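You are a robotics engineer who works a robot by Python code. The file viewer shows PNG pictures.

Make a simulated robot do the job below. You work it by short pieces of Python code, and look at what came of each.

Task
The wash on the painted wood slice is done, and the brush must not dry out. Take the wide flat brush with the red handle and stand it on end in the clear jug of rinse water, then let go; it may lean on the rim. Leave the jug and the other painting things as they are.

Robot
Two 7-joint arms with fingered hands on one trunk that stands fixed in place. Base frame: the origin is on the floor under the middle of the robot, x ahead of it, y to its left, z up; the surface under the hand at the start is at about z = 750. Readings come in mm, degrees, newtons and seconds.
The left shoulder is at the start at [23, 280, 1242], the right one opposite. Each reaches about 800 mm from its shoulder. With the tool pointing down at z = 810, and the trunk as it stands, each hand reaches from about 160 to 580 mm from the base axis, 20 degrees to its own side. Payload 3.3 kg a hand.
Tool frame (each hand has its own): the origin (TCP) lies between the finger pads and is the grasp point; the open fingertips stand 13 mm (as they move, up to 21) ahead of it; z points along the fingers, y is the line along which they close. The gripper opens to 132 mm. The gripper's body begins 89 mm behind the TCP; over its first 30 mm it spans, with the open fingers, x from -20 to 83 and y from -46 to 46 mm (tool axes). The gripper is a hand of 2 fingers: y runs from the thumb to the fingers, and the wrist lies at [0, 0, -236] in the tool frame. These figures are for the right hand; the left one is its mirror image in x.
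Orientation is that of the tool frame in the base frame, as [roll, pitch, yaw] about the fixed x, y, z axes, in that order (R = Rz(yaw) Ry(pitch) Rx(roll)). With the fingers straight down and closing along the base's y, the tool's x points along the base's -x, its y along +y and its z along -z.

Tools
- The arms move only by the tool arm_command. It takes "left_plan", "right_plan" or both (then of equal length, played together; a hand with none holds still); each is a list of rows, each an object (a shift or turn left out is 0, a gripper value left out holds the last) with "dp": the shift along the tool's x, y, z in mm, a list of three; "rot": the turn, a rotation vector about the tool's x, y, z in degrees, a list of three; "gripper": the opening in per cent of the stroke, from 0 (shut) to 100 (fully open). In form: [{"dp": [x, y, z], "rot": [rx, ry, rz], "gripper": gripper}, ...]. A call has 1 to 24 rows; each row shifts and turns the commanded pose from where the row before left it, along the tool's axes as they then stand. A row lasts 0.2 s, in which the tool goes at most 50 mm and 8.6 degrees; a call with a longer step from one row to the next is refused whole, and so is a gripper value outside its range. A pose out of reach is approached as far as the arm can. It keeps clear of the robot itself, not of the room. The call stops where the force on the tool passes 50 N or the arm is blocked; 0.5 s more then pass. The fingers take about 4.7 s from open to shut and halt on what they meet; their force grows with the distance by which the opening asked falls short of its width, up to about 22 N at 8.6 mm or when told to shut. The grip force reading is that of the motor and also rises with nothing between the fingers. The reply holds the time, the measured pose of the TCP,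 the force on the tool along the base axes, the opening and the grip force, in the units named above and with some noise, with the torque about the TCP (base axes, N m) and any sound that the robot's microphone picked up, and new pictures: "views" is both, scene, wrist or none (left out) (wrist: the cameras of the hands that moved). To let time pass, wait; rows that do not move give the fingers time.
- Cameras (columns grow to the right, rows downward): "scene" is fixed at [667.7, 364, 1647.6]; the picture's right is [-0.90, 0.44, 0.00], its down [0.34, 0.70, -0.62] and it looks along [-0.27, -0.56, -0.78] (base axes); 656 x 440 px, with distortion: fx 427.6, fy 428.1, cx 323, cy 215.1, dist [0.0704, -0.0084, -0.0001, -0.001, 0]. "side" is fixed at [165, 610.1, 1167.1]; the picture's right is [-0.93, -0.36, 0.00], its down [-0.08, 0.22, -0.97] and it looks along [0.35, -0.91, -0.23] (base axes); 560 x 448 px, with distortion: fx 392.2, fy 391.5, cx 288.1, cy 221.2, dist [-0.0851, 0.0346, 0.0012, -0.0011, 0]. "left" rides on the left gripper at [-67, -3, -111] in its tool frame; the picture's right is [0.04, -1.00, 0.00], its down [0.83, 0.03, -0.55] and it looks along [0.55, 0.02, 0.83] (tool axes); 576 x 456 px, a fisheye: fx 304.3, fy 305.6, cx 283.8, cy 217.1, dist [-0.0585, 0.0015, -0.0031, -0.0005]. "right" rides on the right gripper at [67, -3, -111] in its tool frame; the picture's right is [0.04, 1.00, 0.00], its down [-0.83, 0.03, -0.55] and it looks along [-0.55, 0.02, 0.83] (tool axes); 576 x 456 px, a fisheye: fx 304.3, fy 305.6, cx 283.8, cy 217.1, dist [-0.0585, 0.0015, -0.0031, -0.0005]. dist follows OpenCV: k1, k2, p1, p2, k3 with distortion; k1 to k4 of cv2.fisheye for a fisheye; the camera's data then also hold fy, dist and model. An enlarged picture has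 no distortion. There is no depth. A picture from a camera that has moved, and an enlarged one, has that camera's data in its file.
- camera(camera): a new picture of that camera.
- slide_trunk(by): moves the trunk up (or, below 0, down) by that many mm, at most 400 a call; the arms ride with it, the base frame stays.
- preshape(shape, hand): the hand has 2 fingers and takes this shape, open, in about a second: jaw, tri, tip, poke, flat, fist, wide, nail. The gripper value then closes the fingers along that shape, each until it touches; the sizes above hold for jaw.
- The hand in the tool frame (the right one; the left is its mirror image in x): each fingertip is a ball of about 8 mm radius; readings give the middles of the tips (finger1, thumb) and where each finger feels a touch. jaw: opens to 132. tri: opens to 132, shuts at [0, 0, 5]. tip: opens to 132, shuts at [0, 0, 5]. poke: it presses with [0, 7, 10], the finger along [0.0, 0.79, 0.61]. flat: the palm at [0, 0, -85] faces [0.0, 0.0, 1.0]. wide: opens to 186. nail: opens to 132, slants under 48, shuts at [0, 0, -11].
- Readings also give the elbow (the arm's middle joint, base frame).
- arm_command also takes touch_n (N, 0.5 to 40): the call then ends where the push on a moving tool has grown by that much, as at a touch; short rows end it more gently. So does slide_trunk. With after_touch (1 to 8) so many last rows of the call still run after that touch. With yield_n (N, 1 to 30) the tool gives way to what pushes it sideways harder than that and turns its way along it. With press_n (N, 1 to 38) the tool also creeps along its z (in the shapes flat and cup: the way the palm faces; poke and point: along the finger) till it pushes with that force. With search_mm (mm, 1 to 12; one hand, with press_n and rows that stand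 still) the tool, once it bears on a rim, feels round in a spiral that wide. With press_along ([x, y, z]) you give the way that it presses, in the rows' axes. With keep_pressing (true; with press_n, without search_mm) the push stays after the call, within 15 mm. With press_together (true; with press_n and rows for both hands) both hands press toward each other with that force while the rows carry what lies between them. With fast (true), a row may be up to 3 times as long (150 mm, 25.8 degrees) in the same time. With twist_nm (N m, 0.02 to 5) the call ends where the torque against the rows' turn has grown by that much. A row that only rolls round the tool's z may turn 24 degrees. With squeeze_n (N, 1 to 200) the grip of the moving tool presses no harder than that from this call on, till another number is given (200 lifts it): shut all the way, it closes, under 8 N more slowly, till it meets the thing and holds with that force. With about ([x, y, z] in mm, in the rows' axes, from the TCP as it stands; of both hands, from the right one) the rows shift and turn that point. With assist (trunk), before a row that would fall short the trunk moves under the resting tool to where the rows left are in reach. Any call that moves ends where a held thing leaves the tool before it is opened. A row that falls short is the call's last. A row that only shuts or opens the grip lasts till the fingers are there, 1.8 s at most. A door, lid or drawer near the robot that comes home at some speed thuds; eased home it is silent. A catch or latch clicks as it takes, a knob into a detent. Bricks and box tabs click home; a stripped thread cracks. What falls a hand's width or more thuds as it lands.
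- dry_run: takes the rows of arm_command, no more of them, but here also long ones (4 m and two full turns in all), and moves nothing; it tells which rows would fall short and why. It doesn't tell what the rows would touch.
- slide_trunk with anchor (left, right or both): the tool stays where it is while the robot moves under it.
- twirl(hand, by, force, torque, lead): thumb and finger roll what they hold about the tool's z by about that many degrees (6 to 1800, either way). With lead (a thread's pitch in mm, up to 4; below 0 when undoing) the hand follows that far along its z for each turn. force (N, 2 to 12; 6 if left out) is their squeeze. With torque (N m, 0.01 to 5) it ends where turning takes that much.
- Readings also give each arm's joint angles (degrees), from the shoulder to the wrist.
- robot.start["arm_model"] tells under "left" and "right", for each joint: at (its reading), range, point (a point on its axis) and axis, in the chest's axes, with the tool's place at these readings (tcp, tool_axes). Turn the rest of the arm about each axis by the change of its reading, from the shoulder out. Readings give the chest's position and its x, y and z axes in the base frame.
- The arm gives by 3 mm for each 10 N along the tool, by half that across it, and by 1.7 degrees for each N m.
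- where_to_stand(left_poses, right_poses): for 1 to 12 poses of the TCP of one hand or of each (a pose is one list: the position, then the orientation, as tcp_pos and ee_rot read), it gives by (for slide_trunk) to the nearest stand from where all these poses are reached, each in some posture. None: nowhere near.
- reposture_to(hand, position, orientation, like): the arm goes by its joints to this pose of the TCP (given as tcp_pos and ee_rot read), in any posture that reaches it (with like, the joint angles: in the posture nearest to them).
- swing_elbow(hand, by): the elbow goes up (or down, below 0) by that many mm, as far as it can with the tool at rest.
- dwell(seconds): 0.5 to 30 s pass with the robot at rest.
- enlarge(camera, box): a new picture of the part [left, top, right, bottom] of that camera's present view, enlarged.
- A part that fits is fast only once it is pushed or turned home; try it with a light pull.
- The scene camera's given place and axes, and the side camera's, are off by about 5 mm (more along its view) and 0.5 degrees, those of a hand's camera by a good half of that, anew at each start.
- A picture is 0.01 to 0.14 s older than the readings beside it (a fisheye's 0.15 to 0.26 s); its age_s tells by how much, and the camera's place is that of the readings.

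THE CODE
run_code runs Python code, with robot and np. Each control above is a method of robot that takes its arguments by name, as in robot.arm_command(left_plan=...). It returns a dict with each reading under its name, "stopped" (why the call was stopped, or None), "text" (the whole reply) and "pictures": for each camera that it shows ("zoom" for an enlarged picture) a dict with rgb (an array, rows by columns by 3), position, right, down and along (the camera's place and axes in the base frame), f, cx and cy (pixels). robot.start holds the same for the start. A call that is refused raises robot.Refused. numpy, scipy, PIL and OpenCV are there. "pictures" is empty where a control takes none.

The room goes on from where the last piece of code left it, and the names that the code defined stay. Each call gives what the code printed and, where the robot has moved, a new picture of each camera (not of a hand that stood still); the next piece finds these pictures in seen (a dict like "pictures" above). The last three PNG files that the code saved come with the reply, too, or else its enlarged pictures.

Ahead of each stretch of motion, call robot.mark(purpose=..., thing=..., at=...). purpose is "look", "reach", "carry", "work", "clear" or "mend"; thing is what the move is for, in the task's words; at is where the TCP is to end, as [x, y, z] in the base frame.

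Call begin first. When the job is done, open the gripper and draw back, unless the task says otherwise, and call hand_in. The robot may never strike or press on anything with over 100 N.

Request:
begin()

```text
The code runs in /workdir/runs/start0.
clock: 0.0
left_tcp_pos: [346.3, 1.4, 1258.6]
left_ee_rot: [179.9, -0.1, 180.0]
left_contact_force: [0.4, -0.4, -0.1]
left_wrist_torque: [-0.01, 0.03, -0.01]
left_gripper_width: 131.9
left_finger_force: 0.1
left_shape: jaw
left_fingertips: [[-0.3, 74.4, 5.1], [-0.7, -75.3, 5.2]]
left_joint angles: [160.8, -16.9, -139.1, 68.8, -12.8, 85.0, -59.0]
left_elbow: [135.3, 176.3, 1490.6]
right_tcp_pos: [433.2, -368.3, 1099.3]
right_ee_rot: [180.0, 0.0, 179.9]
right_contact_force: [-0.7, 0.2, -0.4]
right_wrist_torque: [-0.04, -0.01, -0.01]
right_gripper_width: 131.9
right_finger_force: 0.1
right_shape: jaw
right_fingertips: [[-0.2, 73.7, 4.6], [0.6, -73.7, 5.3]]
right_joint angles: [-47.4, 146.2, 51.3, 80.8, -83.8, 35.0, 37.1]
right_elbow: [222.8, -424.9, 1396.7]
trunk travel left (down, up): [-523.0, 238.0]
chest position: [7.3, -1.8, 1241.7]
chest axes: [[0.9998, 0.0002, -0.0184], [-0.0002, 1.0, 0.0017], [0.0184, -0.0017, 0.9998]]
at 0 s; pictures: scene, right, left, side
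```

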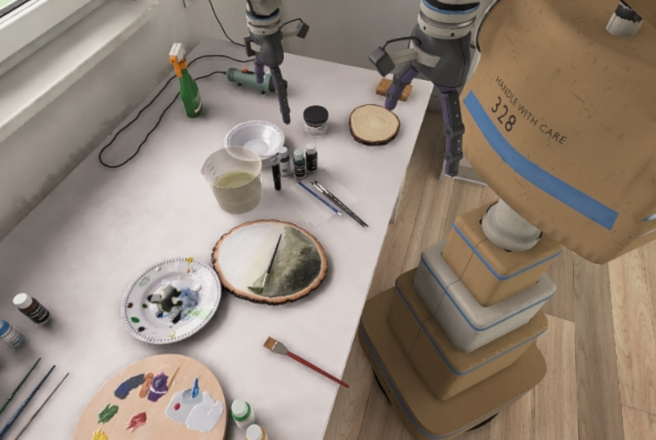

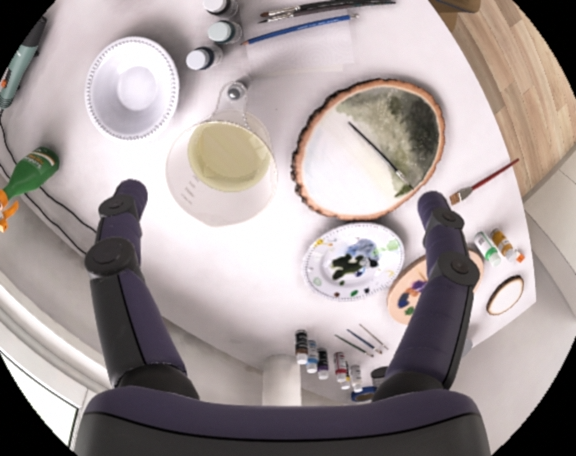

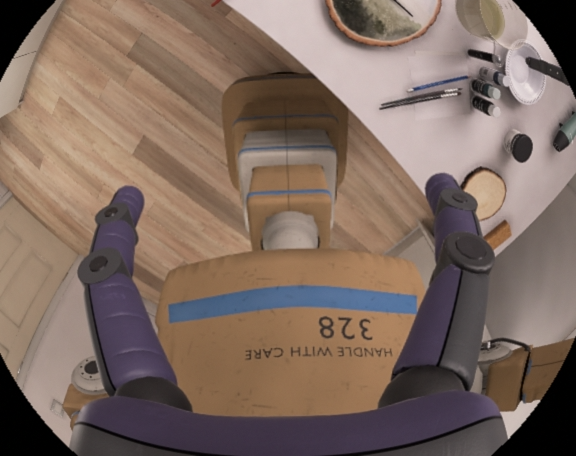

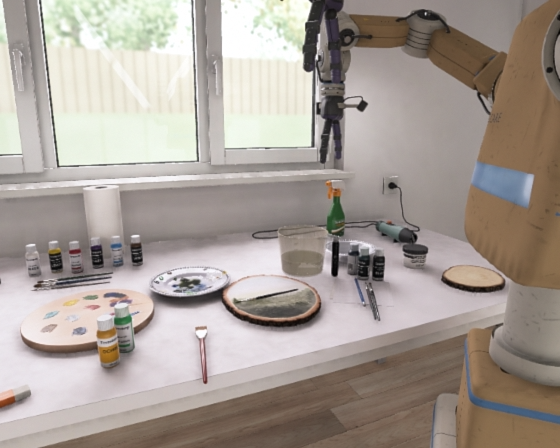

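```python
print(robot.start.keys())
for k,v in robot.start['pictures'].items():
    print(k,{a:(b if a!='rgb' else b.shape) for a,b in v.items()})
print(robot.start['arm_model'])
z1=robot.enlarge(camera='scene',box=[250,315,370,405])
z2=robot.enlarge(camera='side',box=[160,310,260,395])
z3=robot.enlarge(camera='scene',box=[180,120,330,230])
print({a:(b if a!='rgb' else b.shape) for a,b in z1['pictures']['zoom'].items()})
```

```text
dict_keys(['stopped', 'text', 'clock', 'left_tcp_pos', 'left_ee_rot', 'left_contact_force', 'left_wrist_torque', 'left_gripper_width', 'left_finger_force', 'left_shape', 'left_fingertips', 'left_joint angles', 'left_elbow', 'right_tcp_pos', 'right_ee_rot', 'right_contact_force', 'right_wrist_torque', 'right_gripper_width', 'right_finger_force', 'right_shape', 'right_fingertips', 'right_joint angles', 'right_elbow', 'trunk travel left (down, up)', 'chest position', 'chest axes', 'pictures', 'arm_model'])
scene {'position': array([ 667.7,  364. , 1647.6]), 'right': array([-0.8998,  0.4364,  0.    ]), 'down': array([ 0.3407,  0.7025, -0.6248]), 'along': array([-0.2726, -0.5622, -0.7808]), 'f': 427.6, 'cx': 323.0, 'cy': 215.1, 'fy': 428.1, 'dist': array([ 0.0704, -0.0084, -0.0001, -0.001 ,  0.    ]), 'model': 'radial', 'age_s': 0.038, 'rgb': (440, 656, 3)}
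right {'position': array([ 364.2, -369.8, 1210.6]), 'right': array([-0.0405,  0.9991,  0.0015]), 'down': array([0.8332, 0.0329, 0.5521]), 'along': array([ 0.5515,  0.0236, -0.8338]), 'f': 304.3, 'cx': 283.8, 'cy': 217.1, 'fy': 305.6, 'dist': array([-0.0585,  0.0015, -0.0031, -0.0005]), 'model': 'fisheye', 'age_s': 0.179, 'rgb': (456, 576, 3)}
left {'position': array([ 413.1,   -2. , 1368.5]), 'right': array([-4.110e-02, -9.992e-01,  1.000e-04]), 'down': array([-0.8316,  0.0344,  0.5543]), 'along': array([-0.5539,  0.0227, -0.8323]), 'f': 304.3, 'cx': 283.8, 'cy': 217.1, 'fy': 305.6, 'dist': array([-0.0585,  0.0015, -0.0031, -0.0005]), 'model': 'fisheye', 'age_s': 0.175, 'rgb': (456, 576, 3)}
side {'position': array([ 165. ,  610.1, 1167.1]), 'right': array([-0.9318, -0.3629,  0.    ]), 'down': array([-0.0843,  0.2164, -0.9727]), 'along': array([ 0.3529, -0.9064, -0.2323]), 'f': 392.2, 'cx': 288.1, 'cy': 221.2, 'fy': 391.5, 'dist': array([-0.0851,  0.0346,  0.0012, -0.0011,  0.    ]), 'model': 'radial', 'age_s': 0.036, 'rgb': (448, 560, 3)}
{'left': {'at': [160.8, -16.94, -139.06, 68.77, -12.77, 85.0, -58.99], 'range': [[-66.0, 170.0], [-23.0, 147.0], [-147.0, 147.0], [2.0, 144.0], [-84.0, 84.0], [-115.0, 115.0], [-172.0, 172.0]], 'point': [[15.7, 216.3, 0.5], [15.7, 282.4, 0.4], [42.9, 257.1, 79.5], [124.9, 180.2, 251.9], [269.1, 42.4, 266.5], [329.7, 6.0, 261.6], [330.8, 5.9, 206.6]], 'axis': [[0.0, -1.0, 0.0017], [-0.9455, 0.0006, 0.3256], [-0.3115, 0.2899, -0.905], [0.6912, 0.7226, -0.0065], [-0.0543, 0.043, -0.9976], [0.5149, 0.8572, 0.0089], [-0.0204, 0.0018, 0.9998]], 'slides': [False, False, False, False, False, False, False], 'tcp': [334.5, 5.6, 25.3], 'tool_axes': [[-0.9998, -0.0003, -0.0204], [-0.0002, 1.0, -0.0018], [0.0204, -0.0018, -0.9998]]}, 'right': {'at':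 [-47.42, 146.24, 51.34, 80.75, -83.8, 34.95, 37.15], 'range': [[-66.0, 170.0], [-23.0, 147.0], [-147.0, 147.0], [2.0, 144.0], [-84.0, 84.0], [-115.0, 115.0], [-172.0, 172.0]], 'point': [[15.7, -212.0, 1.3], [15.7, -278.1, 1.4], [69.0, -326.5, 50.8], [214.4, -421.2, 161.4], [392.7, -330.5, 163.8], [418.4, -363.0, 106.3], [419.6, -363.1, 51.4]], 'axis': [[0.0, -1.0, 0.0017], [-0.6792, 0.0013, 0.734], [0.6102, -0.5548, 0.5656], [-0.2755, 0.5208, 0.808], [0.4829, -0.6518, 0.5848], [0.7966, 0.6043, 0.0157], [0.0214, -0.0022, -0.9998]], 'slides': [False, False, False, False, False, False, False], 'tcp': [423.5, -363.5, -129.9], 'tool_axes': [[-0.9998, -0.0005, -0.0214], [-0.0005, 1.0, -0.0022], [0.0214, -0.0022, -0.9998]]}}
{'position': array([ 667.7,  364. , 1647.6]), 'right': array([-0.8998,  0.4364,  0.    ]), 'down': array([ 0.3407,  0.7025, -0.6248]), 'along': array([-0.2726, -0.5622, -0.7808]), 'f': 2156.4, 'cx': 392.7, 'cy': -500.3, 'age_s': 0.038, 'rgb': (444, 656, 3)}
at 0 s; pictures: 002_zoom.png, 003_zoom.png, 004_zoom.png
```

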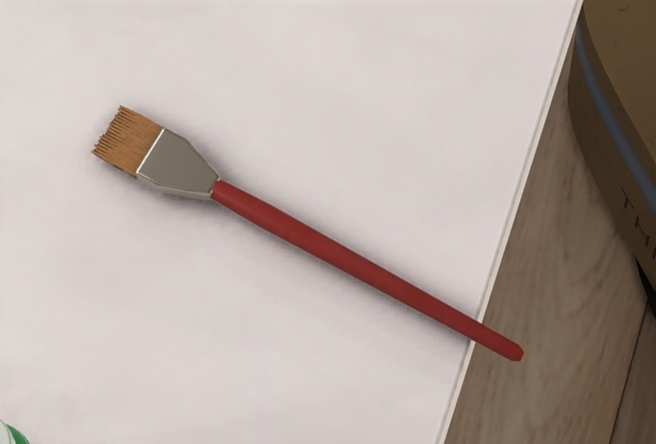

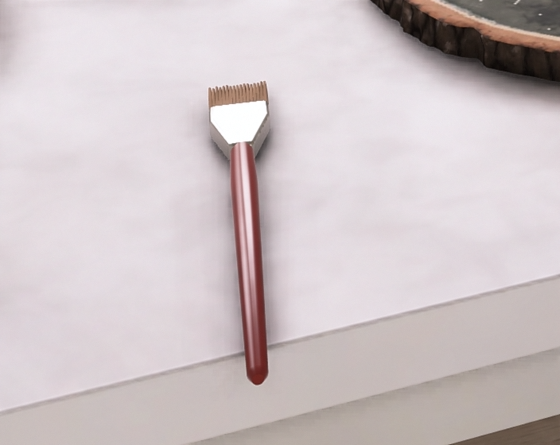

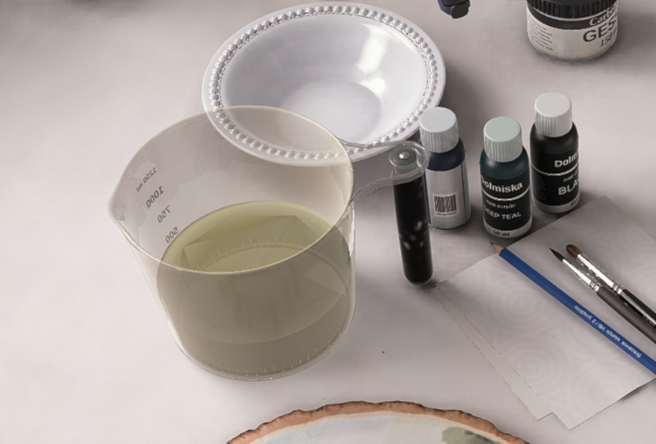

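```python
import cv2
from PIL import Image
from scipy.spatial.transform import Rotation as Rot
def ray(p,u,v):
    m=p.get('model')
    K=np.array([[p['f'],0,p['cx']],[0,p.get('fy',p['f']),p['cy']],[0,0,1]],float)
    pt=np.array([[[u,v]]],float)
    if m=='fisheye': x,y=cv2.fisheye.undistortPoints(pt,K,np.array(p['dist'],float)).ravel()
    elif m=='radial': x,y=cv2.undistortPoints(pt,K,np.array(p['dist'],float)).ravel()
    else: x,y=(u-p['cx'])/p['f'],(v-p['cy'])/p.get('fy',p['f'])
    d=x*np.array(p['right'])+y*np.array(p['down'])+np.array(p['along'])
    return np.array(p['position'],float),d/np.linalg.norm(d)
def proj(p,X):
    X=np.atleast_2d(X)-np.array(p['position'])
    c=np.stack([X@p['right'],X@p['down'],X@p['along']],1)
    K=np.array([[p['f'],0,p['cx']],[0,p.get('fy',p['f']),p['cy']],[0,0,1]],float)
    m=p.get('model')
    if m=='fisheye': return cv2.fisheye.projectPoints(c[None],np.zeros(3),np.zeros(3),K,np.array(p['dist'],float))[0].reshape(-1,2)
    return cv2.projectPoints(c,np.zeros(3),np.zeros(3),K,np.array(p['dist'],float) if m=='radial' else None)[0].reshape(-1,2)
def tri(*rs):
    A=np.zeros((3,3));b=np.zeros(3)
    for o,d in rs:
        M=np.eye(3)-np.outer(d,d);A+=M;b+=M@o
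    X=np.linalg.solve(A,b)
    return X,[round(float(np.linalg.norm(np.cross(X-o,d))),1) for o,d in rs]
def onz(r,z):
    o,d=r;return o+d*(z-o[2])/d[2]
np.set_printoptions(precision=1,suppress=True)
A=z1['pictures']['zoom'];B=z2['pictures']['zoom'];C=z3['pictures']['zoom']
for n,a,b in [('end',(522,355),(258,382)),('neck',(216,189),(242,146)),('ferr R',(163,129),(266,101)),('ferr L',(137,172),(211,106)),('br R',(121,106),(266,82)),('br L',(93,151),(209,88))]:
    print(n,tri(ray(A,*a),ray(B,*b)),onz(ray(A,*a),756),onz(ray(B,*b),756))
z4=robot.enlarge(camera='side',box=[260,205,370,295])
z5=robot.enlarge(camera='side',box=[0,340,120,436])
z6=robot.enlarge(camera='right',box=[150,70,310,240])
```

```text
end (array([499.2, 137.8, 753.3]), [3.0, 3.0]) [501.8 140.9 756. ] [495.8 137.8 756. ]
neck (array([583.1,  21.5, 756.9]), [4.1, 4.1]) [585.9  24.5 756. ] [582.7  15.4 756. ]
ferr R (array([593.6, -12.4, 757. ]), [3.8, 3.8]) [596.1  -9.7 756. ] [593.4 -18.4 756. ]
ferr L (array([610.8,   1.1, 758.4]), [3.6, 3.6]) [613.2   3.1 756. ] [612.3  -6.7 756. ]
br R (array([605.9, -31.3, 753.7]), [3.7, 3.7]) [608.6 -27.2 756. ] [602.2 -32.1 756. ]
br L (array([624.3, -17.1, 754.6]), [3.5, 3.5]) [626.6 -13.7 756. ] [621.7 -19.1 756. ]
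at 0 s; pictures: 005_zoom.png, 006_zoom.png, 007_zoom.png
```

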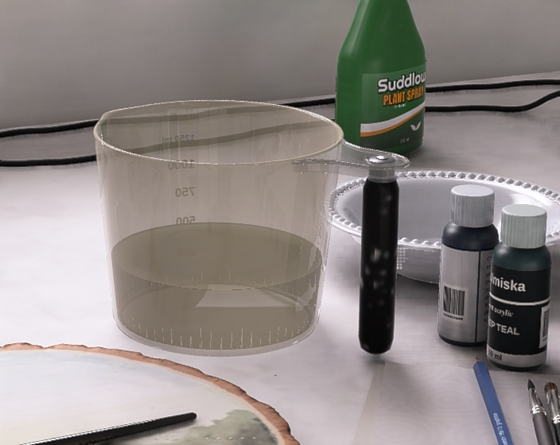

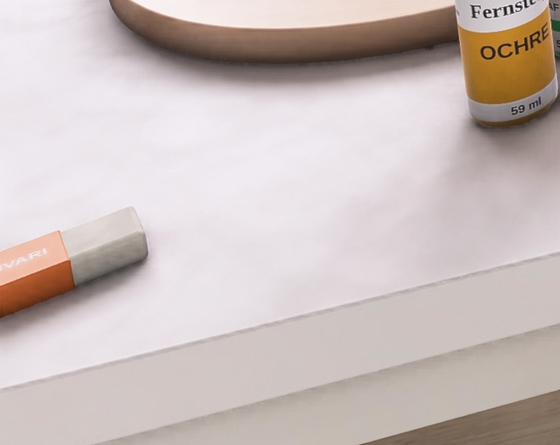

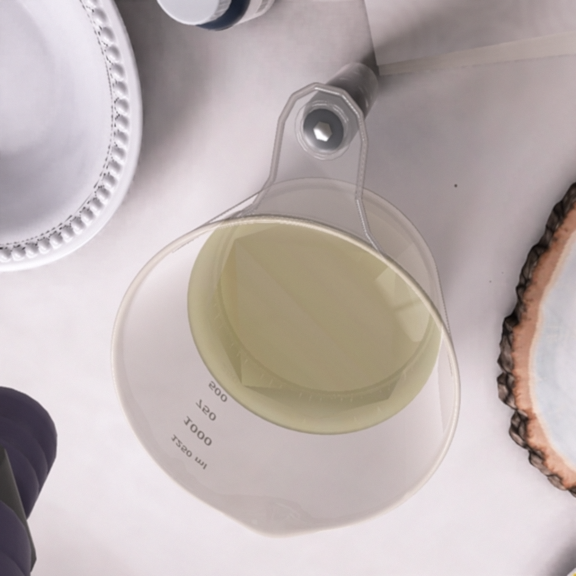

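```python
D=z4['pictures']['zoom'];E=z6['pictures']['zoom']
from scipy.optimize import least_squares
rimC=[(250,106),(200,114),(160,135),(300,116),(335,140),(353,180),(340,218),(300,251),(250,270),(200,272),(160,261),(134,160)]
rimD=[(200,100),(150,104),(260,103),(310,113),(343,132),(310,155),(260,162),(200,163),(150,158),(110,147)]
rimE=[(270,217),(200,231),(145,270),(112,340),(128,415),(170,470),(350,237),(410,282),(450,345),(459,410),(430,475),(370,517)]
def fit(sets,x0,fixz=None):
    def res(x):
        r=[]
        t=np.linspace(0,2*np.pi,1441)
        P=np.stack([x[0]+x[3]*np.cos(t),x[1]+x[3]*np.sin(t),np.full_like(t,x[2])],1)
        for p,pts in sets:
            q=proj(p,P); dist=np.linalg.norm(x[:3]-p['position'])
            for u in pts: r.append(np.min(np.linalg.norm(q-np.array(u),axis=1))*dist/p['f'])
        if fixz: r.append(10*(x[2]-fixz))
        return r
    s=least_squares(res,x0,diff_step=1e-4);return s.x,np.abs(s.fun).max()
print(fit([(C,rimC),(D,rimD),(E,rimE)],[550,-440,860,70]))
print(fit([(C,rimC),(E,rimE)],[550,-440,860,70]))
print(fit([(D,rimD),(E,rimE)],[550,-440,860,70]))
print(fit([(D,rimD),(C,rimC)],[550,-440,860,70]))
print('screw',tri(ray(C,402,155),ray(D,379,158),ray(E,323,130)))
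baseC=[(180,346),(210,371),(255,380),(300,368),(335,342),(354,305)]
baseD=[(115,322),(150,345),(215,355),(280,347),(315,325)]
baseE=[(300,178),(370,191),(420,235),(440,280)]
print('base',fit([(C,baseC),(D,baseD),(E,baseE)],[550,-440,750,60]))
z7=robot.enlarge(camera='right',box=[440,140,530,220])
z8=robot.enlarge(camera='left',box=[180,0,280,60])
z9=robot.enlarge(camera='scene',box=[0,150,420,440])
```

```text
(array([ 533.2, -443.8,  868.8,   73.9]), np.float64(4.368389595350415))
(array([ 534.3, -445. ,  865.7,   74.2]), np.float64(1.9677071423262473))
(array([ 532.2, -444.5,  870. ,   73.6]), np.float64(3.350513356055826))
(array([ 533. , -440.4,  870.5,   73.9]), np.float64(4.954375092754817))
screw (array([ 427. , -424.1,  867.8]), [1.5, 1.7, 0.3])
base (array([ 533.6, -445.2,  750.5,   62.8]), np.float64(3.391774656760135))
at 0 s; pictures: 008_zoom.png, 009_zoom.png, 010_zoom.png
```

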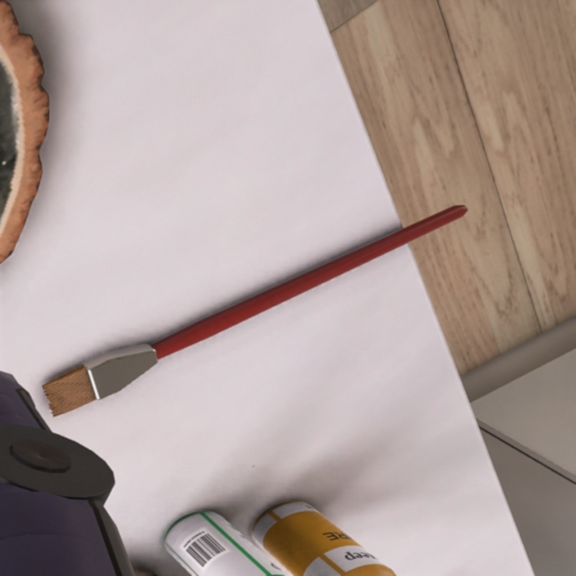

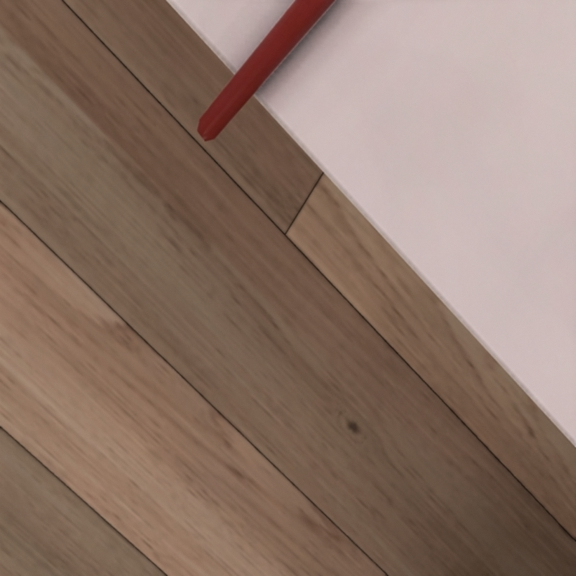

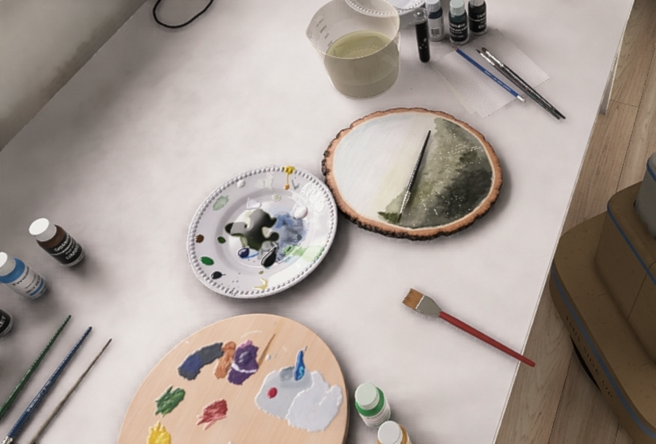

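```python
F=z7['pictures']['zoom'];G=z8['pictures']['zoom']
print('end',tri(ray(A,522,355),ray(B,258,382),ray(F,467,209),ray(G,202,136)))
print('end hands',tri(ray(F,467,209),ray(G,202,136)), onz(ray(G,202,136),755), onz(ray(F,467,209),755))
print('neck',tri(ray(A,216,189),ray(B,242,146),ray(F,156,351)))
print('tip',tri(ray(A,107,128),ray(B,238,86),ray(F,48,401)))
print('edge',[onz(ray(A,*p),750) for p in [(578,0),(436,443)]],[onz(ray(G,*p),750) for p in [(168,0),(575,443)]])
b=np.array([0.583,-0.812,0]);b/=np.linalg.norm(b)
def eul(R): return Rot.from_matrix(R).as_euler('xyz',degrees=True)
def Rxz(x,z):
    z=np.array(z,float);z/=np.linalg.norm(z);x=np.array(x,float);x-=z*(x@z);x/=np.linalg.norm(x)
    return np.stack([x,np.cross(z,x),z],1)
def wts(h,poses):
    try:
        r=robot.where_to_stand(**{h+'_poses':[[float(v) for v in list(p)+list(eul(R))] for p,R in poses]})
        return r['text']
    except robot.Refused as e: return 'REF '+str(e)
g=np.array([526,103,755.])
for h in ['left','right']:
    for s in (1,-1):
        print(h,s,wts(h,[(g,Rxz(s*b,[0,0,-1]))]))
J=np.array([533,-444,0.])
u=np.array([510,-724,0.]);u/=np.linalg.norm(u)
for dd in (60,80,100,120,140):
  for s in (1,-1):
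    print(dd,s,wts('left',[(J-dd*u+[0,0,905],Rxz([0,0,s],u))]))
```

```text
end (array([501.6, 136.7, 752.4]), [3.2, 4.2, 0.3, 3.9])
end hands (array([503.7, 136.9, 751.8]), [2.0, 2.0]) [505.2 135.9 755. ] [500.7 133.5 755. ]
neck (array([583.9,  19. , 753.9]), [4.7, 4.3, 1.4])
tip (array([616.2, -26.3, 751.9]), [3.8, 3.6, 1.4])
edge [array([405.1,  13.3, 750. ]), array([547.1, 154.4, 750. ])] [array([541.9, 141.4, 750. ]), array([406.6,   5.8, 750. ])]
left 1 by: -300.0
left -1 by: -300.0
right 1 by: None
right -1 by: None
code4:25: UserWarning: Gimbal lock detected. Setting third angle to zero since it is not possible to uniquely determine all angles.
  print(dd,s,wts('left',[(J-dd*u+[0,0,905],Rxz([0,0,s],u))]))
60 1 by: None
60 -1 by: None
80 1 by: None
80 -1 by: None
100 1 by: None
100 -1 by: None
120 1 by: None
120 -1 by: None
140 1 by: None
140 -1 by: None
at 0 s; pictures: scene, side
```

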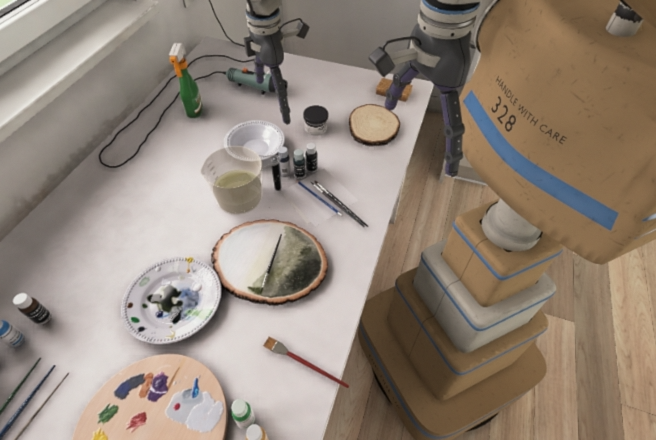

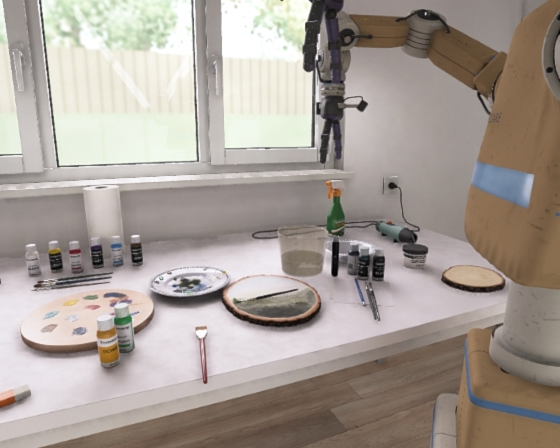

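```python
import warnings;warnings.filterwarnings('ignore')
AM=robot.start['arm_model']
CP=np.array(robot.start['chest position']);CA=np.array(robot.start['chest axes']).T
def rodr(a,t):
    K=np.array([[0,-a[2],a[1]],[a[2],0,-a[0]],[-a[1],a[0],0]]);return np.eye(3)+np.sin(t)*K+(1-np.cos(t))*K@K
_M={h:(np.array(AM[h]['at']),np.array(AM[h]['point']),np.array([np.array(a)/np.linalg.norm(a) for a in AM[h]['axis']]),np.array(AM[h]['tcp']),np.array(AM[h]['tool_axes']).T,np.array(AM[h]['range'])) for h in AM}
def fk(h,q,cp=None,ca=None):
    cp=CP if cp is None else cp; ca=CA if ca is None else ca
    at,pt,ax,tcp,ta,_=_M[h]
    R=ca.copy();t=np.array(cp,float);pts=[]
    for i in range(7):
        pts.append(R@pt[i]+t)
        Ri=rodr(ax[i],np.radians(q[i]-at[i]))
        t=t+R@(pt[i]-Ri@pt[i]);R=R@Ri
    return R@tcp+t,R@ta,np.array(pts)
for h in AM:
    p,R,pts=fk(h,robot.start[h+'_joint angles']);print(p,eul(R));print(pts)
    q=np.array(AM[h]['at']);q[3]=2;q[4]=0;q[5]=0
    p,R,pts=fk(h,q);print('reach',np.linalg.norm(p-pts[1]),np.linalg.norm(pts-pts[1],axis=1))
def ik(h,p,R,q0,cp=None,ca=None,w=0.02):
    rg=_M[h][5]
    def res(q):
        pp,RR,_=fk(h,q,cp,ca)
        return np.r_[pp-p,np.degrees(Rot.from_matrix(RR@R.T).as_rotvec())*4,w*(q-q0)]
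    s=least_squares(res,np.clip(q0,rg[:,0]+1.1,rg[:,1]-1.1),bounds=(rg[:,0]+1,rg[:,1]-1),max_nfev=60)
    return s.x,np.linalg.norm(s.fun[:6])
# right hand, tilted toward its shoulder
v=np.array([0.812,0.583,0])
for tilt in (10,20,30,45):
    z=v*np.sin(np.radians(tilt))+np.array([0,0,-np.cos(np.radians(tilt))])
    print('right tilt',tilt,wts('right',[(g,Rxz(-b,z))]))
for s_ in (20,45,70,100,120):
    gg=np.array([502,137,755.])+b*s_
    print('left',s_,wts('left',[(gg,Rxz(b,[0,0,-1]))]),wts('left',[(gg,Rxz(-b,[0,0,-1]))]))
ur=np.array([510,-164,0.]);ur/=np.linalg.norm(ur)
print(wts('right',[(J+60*ur+[0,0,900],Rxz([0,0,1],ur+[0,0,-0.3]))]))
```

```text
[ 342.4    4.2 1260.9] [-180.     0.1 -179.9]
[[  23.   214.5 1242.3]
 [  22.9  280.6 1242.3]
 [  51.6  255.2 1320.8]
 [ 136.8  178.2 1491.6]
 [ 281.4   40.5 1503.3]
 [ 342.     4.2 1497.2]
 [ 342.     4.2 1442.2]]
reach 797.2795819130042 [ 66.1   0.   87.4 292.6 490.1 561.  616. ]
[ 428.  -365.1 1103.3] [ 180.     0.1 -179.9]
[[  23.1 -213.8 1242.4]
 [  23.1 -279.9 1242.3]
 [  77.2 -328.4 1290.7]
 [ 224.6 -423.4 1398.4]
 [ 402.9 -332.7 1397.6]
 [ 427.5 -365.1 1339.5]
 [ 427.6 -365.1 1284.6]]
reach 797.1613542956542 [ 66.1   0.   87.3 292.5 490.1 560.9 615.8]
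right tilt 10 by: None
right tilt 20 by: None
right tilt 30 by: None
right tilt 45 by: -200.0
left 20 by: -300.0 by: -300.0
left 45 by: -300.0 by: -300.0
left 70 by: -300.0 by: -300.0
left 100 by: None by: None
left 120 by: None by: None
by: -100.0
at 0 s; pictures: scene, side
```

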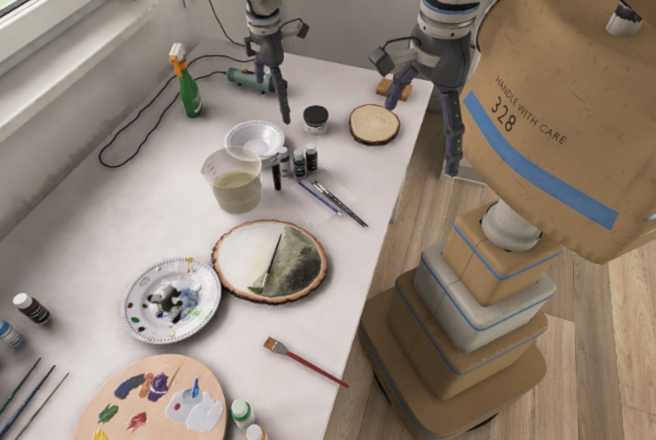

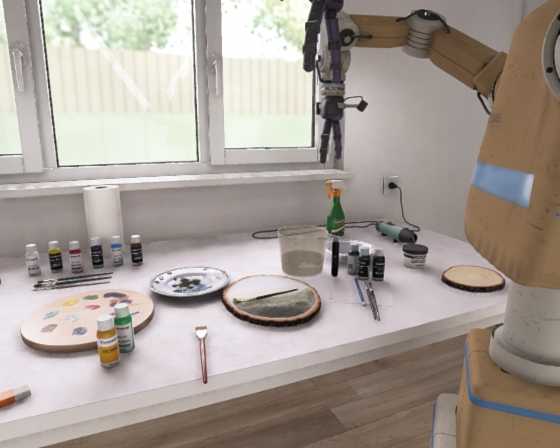

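```python
from scipy.interpolate import CubicSpline,PchipInterpolator
from scipy.spatial.transform import RotationSpline,Slerp
def pose(r,h='right'): return np.array(r[h+'_tcp_pos'],float),Rot.from_euler('xyz',r[h+'_ee_rot'],degrees=True).as_matrix()
def path(wps,vmax=35,wmax=6.5,ease=True,n=None):
    P=np.array([w[0] for w in wps]);Rs=Rot.from_matrix([w[1] for w in wps])
    seg=[max(np.linalg.norm(P[i+1]-P[i])/vmax,np.degrees((Rs[i].inv()*Rs[i+1]).magnitude())/wmax,1e-3) for i in range(len(P)-1)]
    T=np.r_[0,np.cumsum(seg)]
    fp=PchipInterpolator(T,P);fr=RotationSpline(T,Rs) if len(P)>2 else Slerp(T,Rs)
    if n is None: n=int(np.ceil(T[-1]))+(2 if ease else 0)
    w=np.ones(n)
    if ease and n>=4: w[0]=w[-1]=0.35;w[1]=w[-2]=0.75
    t=np.minimum(np.cumsum(w)/w.sum()*T[-1],T[-1])
    return [wps[0]]+[(fp(x),fr(x).as_matrix()) for x in t]
def rows(ps,grip=None):
    out=[]
    for i in range(1,len(ps)):
        (p0,R0),(p1,R1)=ps[i-1],ps[i]
        r={'dp':[float(x) for x in R0.T@(p1-p0)],'rot':[float(x) for x in Rot.from_matrix(R0.T@R1).as_rotvec(degrees=True)]}
        if grip is not None: r['gripper']=float(grip if np.isscalar(grip) else grip[i-1])
        out.append(r)
    return out
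def dry(ps):
    try: return robot.dry_run(right_plan=rows(ps))
    except robot.Refused as e: return {'text':'REF '+str(e)}
END=np.array([502,137,755.]);b=np.array([114.5,-162,0]);b/=np.linalg.norm(b);v=np.array([-b[1],b[0],0])
def Rg(tilt,beta):
    z=v*np.sin(np.radians(tilt))+np.array([0,0,-np.cos(np.radians(tilt))])
    z=z*np.cos(np.radians(beta))+b*np.sin(np.radians(beta))
    return Rxz(-b,z)
p0,R0=pose(robot.start)
g=END+11*b
for tr in (130,160,200):
  for tilt,beta in [(45,0),(45,10),(50,10),(55,15)]:
    R=Rg(tilt,beta);up=np.array([0,0,tr])
    r=dry([(p0,R0),(g-50*R[:,2]+up,R),(g+up,R)])
    print(tr,tilt,beta,r['text'])
print(r.keys())
```

```text
130 45 0 right hand would fall short: row 1, 2 (row 1: joint 1, 2 at its end (1 is at the shoulder); short by 316.0 mm and 43.0 degrees; another posture of the arm reaches the last pose; with assist the robot looks for a place from which the rows are in reach)
right fingertips at the last pose, as now bent (base frame): [[550.0, 163.0, 936.0], [465.0, 102.0, 832.0]]
130 45 10 right hand would fall short: row 1, 2 (row 1: joint 1, 2 at its end (1 is at the shoulder); short by 328.0 mm and 46.0 degrees; no clear posture reaches the last pose from here; it does with the tool turned by [9.0, 6.0, 11.0] degrees about the base axes; with assist the robot looks for a place from which the rows are in reach)
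right fingertips at the last pose, as now bent (base frame): [[551.0, 162.0, 936.0], [466.0, 101.0, 832.0]]
130 50 10 right hand would fall short: row 1, 2 (row 1: joint 1, 2 at its end (1 is at the shoulder); short by 308.0 mm and 45.0 degrees; another posture of the arm reaches the last pose; with assist the robot looks for a place from which the rows are in reach)
right fingertips at the last pose, as now bent (base frame): [[547.0, 159.0, 941.0], [470.0, 104.0, 828.0]]
130 55 15 right hand would fall short: row 1, 2 (row 1: joint 1, 2 at its end (1 is at the shoulder); short by 298.0 mm and 47.0 degrees; the last pose is in reach with the trunk moved by -50.0 mm; with assist the robot looks for a place from which the rows are in reach)
right fingertips at the last pose, as now bent (base frame): [[543.0, 156.0, 945.0], [474.0, 107.0, 824.0]]
160 45 0 right hand would fall short: row 1, 2 (row 1: joint 1, 2 at its end (1 is at the shoulder); short by 310.0 mm and 43.0 degrees; another posture of the arm reaches the last pose; with assist the robot looks for a place from which the rows are in reach)
right fingertips at the last pose, as now bent (base frame): [[550.0, 163.0, 966.0], [465.0, 102.0, 862.0]]
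160 45 10 right hand would fall short: row 1, 2 (row 1: joint 1, 2 at its end (1 is at the shoulder); short by 322.0 mm and 46.0 degrees; no clear posture reaches the last pose from here; it does with the tool turned by [9.0, 6.0, 11.0] degrees about the base axes; with assist the robot looks for a place from which the rows are in reach)
right fingertips at the last pose, as now bent (base frame): [[551.0, 162.0, 966.0], [466.0, 101.0, 862.0]]
160 50 10 right hand would fall short: row 1, 2 (row 1: joint 1, 2 at its end (1 is at the shoulder); short by 301.0 mm and 45.0 degrees; another posture of the arm reaches the last pose; with assist the robot looks for a place from which the rows are in reach)
right fingertips at the last pose, as now bent (base frame): [[547.0, 159.0, 971.0], [470.0, 104.0, 858.0]]
160 55 15 right hand would fall short: row 1, 2 (row 1: joint 1, 2 at its end (1 is at the shoulder); short by 292.0 mm and 47.0 degrees; another posture of the arm reaches the last pose; with assist the robot looks for a place from which the rows are in reach)
right fingertips at the last pose, as now bent (base frame): [[543.0, 156.0, 975.0], [474.0, 107.0, 854.0]]
200 45 0 right hand would fall short: row 1, 2 (row 1: joint 1, 2 at its end (1 is at the shoulder); short by 298.0 mm and 42.0 degrees; another posture of the arm reaches the last pose; with assist the robot looks for a place from which the rows are in reach)
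right fingertips at the last pose, as now bent (base frame): [[550.0, 163.0, 1006.0], [465.0, 102.0, 902.0]]
200 45 10 right hand would fall short: row 1, 2 (row 1: joint 1, 2 at its end (1 is at the shoulder); short by 312.0 mm and 46.0 degrees; no clear posture reaches the last pose from here; it does with the tool turned by [9.0, 6.0, 11.0] degrees about the base axes; with assist the robot looks for a place from which the rows are in reach)
right fingertips at the last pose, as now bent (base frame): [[551.0, 162.0, 1006.0], [466.0, 101.0, 902.0]]
200 50 10 right hand would fall short: row 1, 2 (row 1: joint 1, 2 at its end (1 is at the shoulder); short by 289.0 mm and 44.0 degrees; another posture of the arm reaches the last pose; with assist the robot looks for a place from which the rows are in reach)
right fingertips at the last pose, as now bent (base frame): [[547.0, 159.0, 1011.0], [470.0, 104.0, 898.0]]
200 55 15 right hand would fall short: row 1, 2 (row 1: joint 1, 2 at its end (1 is at the shoulder); short by 282.0 mm and 46.0 degrees; another posture of the arm reaches the last pose; with assist the robot looks for a place from which the rows are in reach)
right fingertips at the last pose, as now bent (base frame): [[543.0, 156.0, 1015.0], [474.0, 107.0, 894.0]]
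dict_keys(['stopped', 'text', 'right hand would fall short', 'right fingertips at the last pose, as now bent (base frame)', 'pictures'])
at 0 s; pictures: scene, side
```

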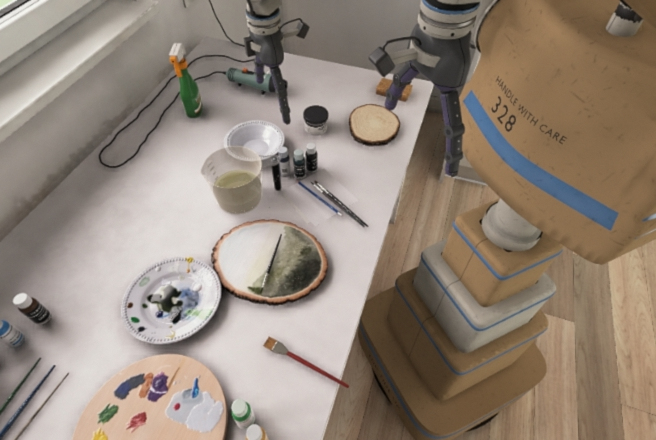

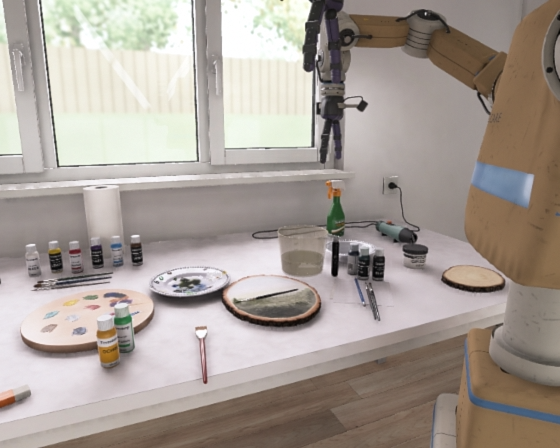

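```python
rng=np.random.default_rng(0)
def marg(h,q):
    rg=_M[h][5];return np.minimum(q-rg[:,0],rg[:,1]-q)
def sols(h,p,R,n=25):
    rg=_M[h][5];out=[]
    for i in range(n):
        q,e=ik(h,p,R,rng.uniform(rg[:,0],rg[:,1]),w=0.005)
        if e<1 and all(np.abs(q-o).max()>6 for o in out): out.append(q)
    return sorted(out,key=lambda q:-marg(h,q).min())
for tr in (130,200):
  for tilt,beta in [(45,0),(55,0),(55,10),(70,0),(85,0)]:
    R=Rg(tilt,beta);up=np.array([0,0,tr])
    print(tr,tilt,beta)
    for q in sols('right',g+up,R)[:3]:
        print('   ',q,round(marg('right',q).min(),1),'elbow',fk('right',q)[2][3],'wrist',fk('right',q)[2][5])
    for q in sols('right',g+up-45*R[:,2],R)[:1]:
        print('  pre',q,round(marg('right',q).min(),1),'elbow',fk('right',q)[2][3],'wrist',fk('right',q)[2][5])
```

```text
130 45 0
    [ 69.9 -10.5 -93.5  60.1 -33.1 -36.7 101.6] 12.5 elbow [ 285.  -199.1 1140.2] wrist [ 371.9   31.6 1052. ]
    [  74.8  -12.  -101.9   60.1  -33.   -32.5  111.3] 11.0 elbow [ 289.7 -192.5 1159.8] wrist [ 371.9   31.6 1052. ]
    [ 45.6 -12.  -58.2  62.9 -18.3 -53.7  49.1] 11.0 elbow [ 230.8 -195.9 1054.3] wrist [ 371.9   31.6 1052. ]
  pre [ 66.3  -3.8 -81.8  76.2 -42.8 -48.6 101.2] 19.2 elbow [ 287.3 -232.5 1126.2] wrist [ 345.9   13.2 1083.8]
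130 55 0
    [ 58.   -4.1 -89.3  68.6  -9.9 -43.9  77.9] 18.9 elbow [ 265.6 -231.  1086.3] wrist [ 350.3   16.3 1020.5]
    [ 51.8  -4.3 -80.8  68.7  -7.2 -45.   65.3] 18.7 elbow [ 249.6 -230.4 1064.1] wrist [ 350.3   16.3 1020.5]
    [ 62.3  -4.5 -95.2  68.5 -11.5 -42.9  86.4] 18.5 elbow [ 274.8 -228.9 1102.3] wrist [ 350.3   16.3 1020.5]
  pre [ 51.3   2.6 -80.   85.3 -10.4 -54.6  68.3] 25.6 elbow [ 251.3 -265.2 1060. ] wrist [ 320.2   -4.9 1046.3]
130 55 10
    [ 49.7 -10.6 -84.4  64.6   6.1 -55.7  57.4] 12.4 elbow [ 236.4 -198.9 1059.4] wrist [ 329.    51.5 1018.4]
    [ 63.7 -11.6 -99.9  64.1 -13.1 -54.4  93.2] 11.4 elbow [ 269.7 -194.2 1110.5] wrist [ 329.    51.5 1018.4]
    [ 43.3 -12.3 -77.   64.   14.6 -54.   41. ] 10.7 elbow [ 215.7 -191.1 1041. ] wrist [ 329.    51.5 1018.4]
  pre [ 61.3  -5.2 -94.3  80.8 -14.  -65.9  88.8] 17.8 elbow [ 271.9 -225.2 1098.7] wrist [ 294.9   37.  1043.8]
130 70 0
    [  52.9   -3.1 -102.8   65.9   22.5  -36.2   66.6] 19.9 elbow [ 247.1 -236.4 1059.4] wrist [327.   -0.1 965.8]
    [ 39.7  -3.8 -81.5  66.2  20.6 -29.8  42.8] 19.2 elbow [ 207.5 -232.6 1020.3] wrist [327.   -0.1 965.8]
    [ 34.1  -5.6 -71.8  66.4  18.7 -27.2  32.3] 17.4 elbow [ 187.8 -224.9 1006.9] wrist [327.   -0.1 965.8]
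  pre [ 40.1   4.2 -87.6  82.6  26.9 -38.6  41.6] 27.2 elbow [ 208.8 -273.2 1016.5] wrist [292.5 -24.5 981.2]
130 85 0
    [ 38.   -9.2 -94.5  47.3  40.  -10.5  51. ] 13.8 elbow [ 192.2 -205.6 1015.6] wrist [316.1  -7.8 905.6]
    [ 34.9  -9.2 -86.5  48.6  36.8  -6.6  43.8] 13.8 elbow [ 182.7 -205.5 1008.8] wrist [316.1  -7.8 905.6]
    [ 31.1  -9.7 -77.2  50.2  32.3  -2.6  35.3] 13.3 elbow [ 170.9 -203.9 1001.7] wrist [316.1  -7.8 905.6]
  pre [ 36.5  -0.  -98.7  65.3  46.3 -17.3  44.8] 23.0 elbow [ 189.4 -251.7 1003.4] wrist [279.5 -33.7 909.5]
200 45 0
    [ 68.4  -9.2 -72.9  67.  -47.1 -47.5  95.5] 13.8 elbow [ 287.8 -206.4 1142. ] wrist [ 371.9   31.6 1122. ]
    [ 77.7  -9.5 -86.7  67.  -46.9 -38.4 110.7] 13.5 elbow [ 298.5 -204.  1179.6] wrist [ 371.9   31.6 1122. ]
    [ 61.  -10.1 -62.7  67.7 -44.3 -54.6  82. ] 12.9 elbow [ 274.2 -203.9 1113.1] wrist [ 371.9   31.6 1122. ]
  pre [ 86.7  -5.9 -91.6  80.9 -54.9 -36.9 129.2] 17.1 elbow [ 309.  -221.9 1221. ] wrist [ 345.9   13.2 1153.9]
200 55 0
    [ 54.4  -3.6 -70.2  78.6 -20.4 -54.6  68.4] 19.4 elbow [ 261.1 -235.2 1078.4] wrist [ 350.3   16.3 1090.5]
    [ 49.2  -5.  -64.6  79.  -16.2 -56.3  57.5] 18.0 elbow [ 246.2 -229.1 1060.1] wrist [ 350.3   16.3 1090.5]
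    [ 42.8  -7.7 -57.9  79.4  -9.7 -57.9  42.7] 15.3 elbow [ 224.8 -217.  1040.1] wrist [ 350.3   16.3 1090.5]
  pre [ 64.3   2.  -77.4  91.6 -37.2 -58.2  96.1] 25.0 elbow [ 287.  -262.4 1117.4] wrist [ 320.2   -5.  1116.3]
200 55 10
    [ 57.6  -8.5 -78.9  75.5 -12.5 -65.4  71.1] 14.5 elbow [ 263.5 -209.5 1091.4] wrist [ 329.    51.5 1088.4]
    [ 65.6  -8.9 -85.4  74.2 -25.7 -62.4  91.8] 14.1 elbow [ 280.2 -206.7 1123.7] wrist [ 329.    51.5 1088.4]
    [ 69.6  -9.8 -89.2  73.4 -30.8 -60.2 101.2] 13.2 elbow [ 286.2 -202.6 1140.6] wrist [ 329.    51.5 1088.4]
  pre [ 51.7  -5.4 -74.7  89.8  -5.3 -76.1  59. ] 17.6 elbow [ 250.6 -225.4 1066.9] wrist [ 294.9   37.  1113.8]
200 70 0
    [ 57.9   1.2 -95.2  80.8  15.2 -46.2  64.8] 24.2 elbow [ 266.3 -257.7 1081.4] wrist [ 327.    -0.1 1035.8]
    [ 53.8   1.1 -90.2  80.8  15.7 -45.1  58.1] 24.1 elbow [ 255.8 -257.1 1066.6] wrist [ 327.    -0.1 1035.8]
    [ 48.3   0.4 -83.1  80.8  16.1 -43.7  49.1] 23.4 elbow [ 239.8 -253.6 1047.7] wrist [ 327.    -0.1 1035.8]
  pre [ 46.    6.3 -84.6  95.1  22.2 -50.9  43. ] 29.3 elbow [ 232.4 -283.9 1038.1] wrist [ 292.5  -24.5 1051.2]
200 85 0
    [ 41.5  -2.  -88.6  70.6  36.5 -23.1  40.7] 21.0 elbow [ 212.7 -241.6 1022.9] wrist [316.1  -7.8 975.6]
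    [ 24.1  -7.8 -58.5  73.2  20.4 -12.8  14.1] 15.2 elbow [ 149.4 -216.2  986.3] wrist [316.1  -7.8 975.6]
    [ 18.1 -12.5 -46.8  73.9  12.5 -10.5   3.2] 10.5 elbow [ 124.6 -196.8  980.9] wrist [316.1  -7.8 975.6]
  pre [ 19.7  -0.5 -62.9  86.9  24.8 -17.7  12.4] 22.5 elbow [ 129.1 -252.3  971.1] wrist [279.5 -33.7 979.5]
at 0 s; pictures: none, as the robot has not moved
```

```python
for tr in (130,160,190):
  for tilt,beta in [(50,5),(55,0),(55,5),(55,10),(60,5),(60,10)]:
    R=Rg(tilt,beta);up=np.array([0,0,tr])
    t=dry([(p0,R0),(g+up,R)])['text']
    print(tr,tilt,beta,t.split('degrees;')[1][:70])
RG=Rg(55,4);tr=160;up=np.array([0,0,tr])
P1=g-95*RG[:,2]+10*RG[:,0]+[0,0,5]
q0=np.array(robot.start['right_joint angles'])
for q in sols('right',P1+up,RG,30)[:8]:
    tp=[fk('right',q0+(q-q0)*s) for s in np.linspace(0,1,21)]
    T=np.array([t[0] for t in tp]);d=(P1+up-p0);d/=np.linalg.norm(d)
    print(q,round(marg('right',q).min()),'elb',tp[-1][2][3],'wr',tp[-1][2][5],'dev',np.linalg.norm(np.cross(T-p0,d),axis=1).max().round(),'zmin',T[:,2].min().round(),'xmax',T[:,0].max().round())
q1,_=ik('right',P1+up,RG,np.array([55,3,-78,100,-20,-65,78.]))
print(P1,q1)
for s in np.linspace(0,1,11):
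    t=fk('right',q0+(q1-q0)*s);print(t[0],t[2][3],t[2][5])
S=robot.start['pictures']
print('spray top',tri(ray(S['scene'],177,47),ray(S['side'],335,182)))
print('back edge',onz(ray(S['scene'],0,243),750),onz(ray(S['scene'],200,40),750),'corner',onz(ray(S['scene'],432,82),750))
print('green bottle',tri(ray(S['scene'],239,406),ray(S['side'],121,305)),'ochre',tri(ray(S['scene'],254,432),ray(S['side'],105,318)))
```

```text
130 50 5  another posture of the arm reaches the last pose; with assist the rob
130 55 0  another posture of the arm reaches the last pose; with assist the rob
130 55 5  another posture of the arm reaches the last pose; with assist the rob
130 55 10  another posture of the arm reaches the last pose; with assist the rob
130 60 5  another posture of the arm reaches the last pose; with assist the rob
130 60 10  another posture of the arm reaches the last pose; with assist the rob
160 50 5  another posture of the arm reaches the last pose; with assist the rob
160 55 0  another posture of the arm reaches the last pose; with assist the rob
160 55 5  another posture of the arm reaches the last pose; with assist the rob
160 55 10  another posture of the arm reaches the last pose; with assist the rob
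160 60 5  another posture of the arm reaches the last pose; with assist the rob
160 60 10  another posture of the arm reaches the last pose; with assist the rob
190 50 5  another posture of the arm reaches the last pose; with assist the rob
190 55 0  another posture of the arm reaches the last pose; with assist the rob
190 55 5  another posture of the arm reaches the last pose; with assist the rob
190 55 10  another posture of the arm reaches the last pose; with assist the rob
190 60 5  another posture of the arm reaches the last pose; with assist the rob
190 60 10  another posture of the arm reaches the last pose; with assist the rob
[ 52.    1.6 -73.3 101.5 -28.8 -74.6  81.6] 25 elb [ 255.4 -260.8 1065.7] wr [ 268.7   -0.9 1109.1] dev 324.0 zmin 780.0 xmax 486.0
[ 47.3   1.5 -72.1 102.3 -15.2 -75.6  65.5] 25 elb [ 240.5 -260.8 1047.6] wr [ 268.7   -0.9 1109.1] dev 321.0 zmin 783.0 xmax 493.0
[ 56.7   1.2 -75.6 100.6 -38.5 -73.1  94.8] 24 elb [ 268.3 -258.5 1084.4] wr [ 268.7   -0.9 1109.1] dev 325.0 zmin 779.0 xmax 480.0
[ 42.6   0.5 -71.9 102.6   1.9 -76.   46.6] 24 elb [ 223.7 -255.7 1030.8] wr [ 268.7   -0.9 1109.1] dev 316.0 zmin 789.0 xmax 502.0
[ 68.1  -0.6 -84.3  99.1 -51.3 -67.9 119.3] 22 elb [ 292.4 -248.7 1132.6] wr [ 268.7   -0.9 1109.1] dev 324.0 zmin 783.0 xmax 473.0
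[ 39.1  -1.2 -71.7 102.2  15.8 -75.6  31.3] 22 elb [ 209.7 -247.  1019.6] wr [ 268.6   -0.8 1109.1] dev 313.0 zmin 793.0 xmax 508.0
[ 73.3  -1.7 -89.1  98.7 -53.7 -65.2 128.1] 21 elb [ 299.9 -242.8 1155.3] wr [ 268.7   -0.9 1109.1] dev 320.0 zmin 787.0 xmax 471.0
[ 36.   -3.3 -71.1 101.6  26.7 -74.8  18.5] 20 elb [ 197.1 -236.3 1011.3] wr [ 268.6   -0.8 1109.1] dev 312.0 zmin 796.0 xmax 512.0
[435.8  97.1 814. ] [ 50.5   1.6 -72.8 101.8 -24.8 -75.   76.7]
[ 428.  -365.1 1103.3] [ 224.6 -423.4 1398.4] [ 427.5 -365.1 1339.5]
[ 429.4 -493.6 1104.4] [ 169.2 -485.2 1390.8] [ 387.9 -474.9 1336.2]
[ 402.6 -591.2 1072.4] [ 114.8 -532.8 1357.1] [ 337.1 -558.3 1297. ]
[ 372.6 -640.8 1006.6] [  72.2 -562.2 1301. ] [ 293.9 -602.8 1226.1]
[ 360.7 -633.9  921.8] [  49.9 -570.9 1230.5] [ 272.6 -601.  1138.6]
[ 376.1 -571.1  841.8] [  52.  -558.2 1157. ] [ 278.2 -552.2 1056. ]
[ 413.8 -461.6  790.4] [  77.4 -525.  1092.2] [ 303.6 -462.9  999.3]
[ 457.2 -321.1  782.6] [ 120.  -474.1 1046.3] [ 332.5 -346.   981.7]
[ 485.2 -168.7  820.1] [ 170.4 -409.7 1025.6] [ 345.  -218.5 1003.6]
[480.4 -23.8 890.8] [ 217.4 -336.9 1031.3] [ 325.6  -98.2 1053. ]
[435.8  97.1 974. ] [ 250.8 -261.1 1059.7] [ 268.7   -0.9 1109.1]
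spray top (array([ 541.5, -868.1,  965. ]), [4.1, 4.1])
back edge [1109.9 -550.7  750. ] [  404.4 -1276.7   750. ] corner [-254.3 -655.   750. ]
green bottle (array([703.9, 102.9, 843.7]), [4.1, 4.1]) ochre (array([694.1, 152.4, 842.1]), [4.4, 4.4])
at 0 s; pictures: scene, side
```

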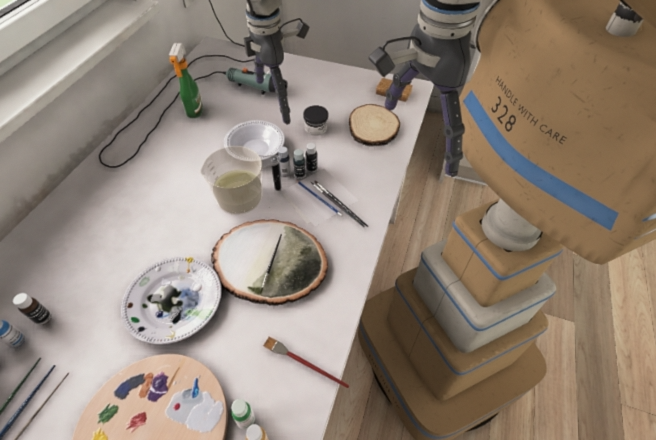

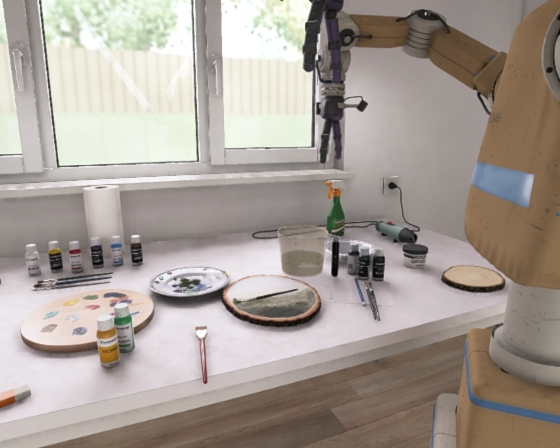

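```python
tr=140;up=np.array([0,0,tr])
P1=g-75*RG[:,2]+12*RG[:,0];P1[2]=870
q1,e=ik('right',P1+up,RG,np.array([55,2,-72,100,-35,-72,90.]));print(P1,q1,e,fk('right',q1)[2][[3,5]])
robot.mark(purpose='reach',thing='wide flat brush with the red handle',at=[float(x) for x in g])
try:
    r=robot.reposture_to(hand='right',position=[float(x) for x in P1+up],orientation=[float(x) for x in eul(RG)],like=[float(x) for x in q1])
    print(r['text'])
except robot.Refused as e: print('REF',e)
```

```text
[448.9 107.1 870. ] [ 51.8  -4.2 -61.9  98.4 -44.3 -76.6  85.5] 0.008526007070326934 [[ 255.4 -233.5 1070.8]
 [ 281.7    9.1 1145.1]]
clock: 5.0
left_tcp_pos: [346.4, 3.7, 1258.4]
left_ee_rot: [179.9, -0.1, 180.0]
left_contact_force: [-0.2, -0.2, 0.1]
left_wrist_torque: [-0.01, 0.0, 0.02]
left_gripper_width: 131.9
left_finger_force: 0.0
left_shape: jaw
left_fingertips: [[-0.3, 74.4, 5.1], [-0.7, -75.3, 5.2]]
left_joint angles: [160.6, -17.3, -138.8, 68.2, -14.4, 85.3, -60.2]
left_elbow: [137.6, 175.7, 1491.2]
right_tcp_pos: [448.9, 107.2, 1010.1]
right_ee_rot: [125.2, 2.3, 121.9]
right_contact_force: [-0.7, 0.1, 1.1]
right_wrist_torque: [0.0, -0.01, 0.0]
right_gripper_width: 132.0
right_finger_force: 0.1
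right_shape: jaw
right_fingertips: [[-0.2, 73.7, 4.6], [0.7, -75.3, 5.5]]
right_joint angles: [50.3, -4.8, -60.6, 99.3, -43.7, -77.9, 83.2]
right_elbow: [248.8, -229.7, 1066.4]
trunk travel left (down, up): [-523.0, 238.0]
chest position: [7.2, -0.9, 1242.5]
chest axes: [[0.9998, 0.0, -0.0181], [0.0, 1.0, 0.0001], [0.0181, -0.0001, 0.9998]]
at 5 s; pictures: scene, right, side
```

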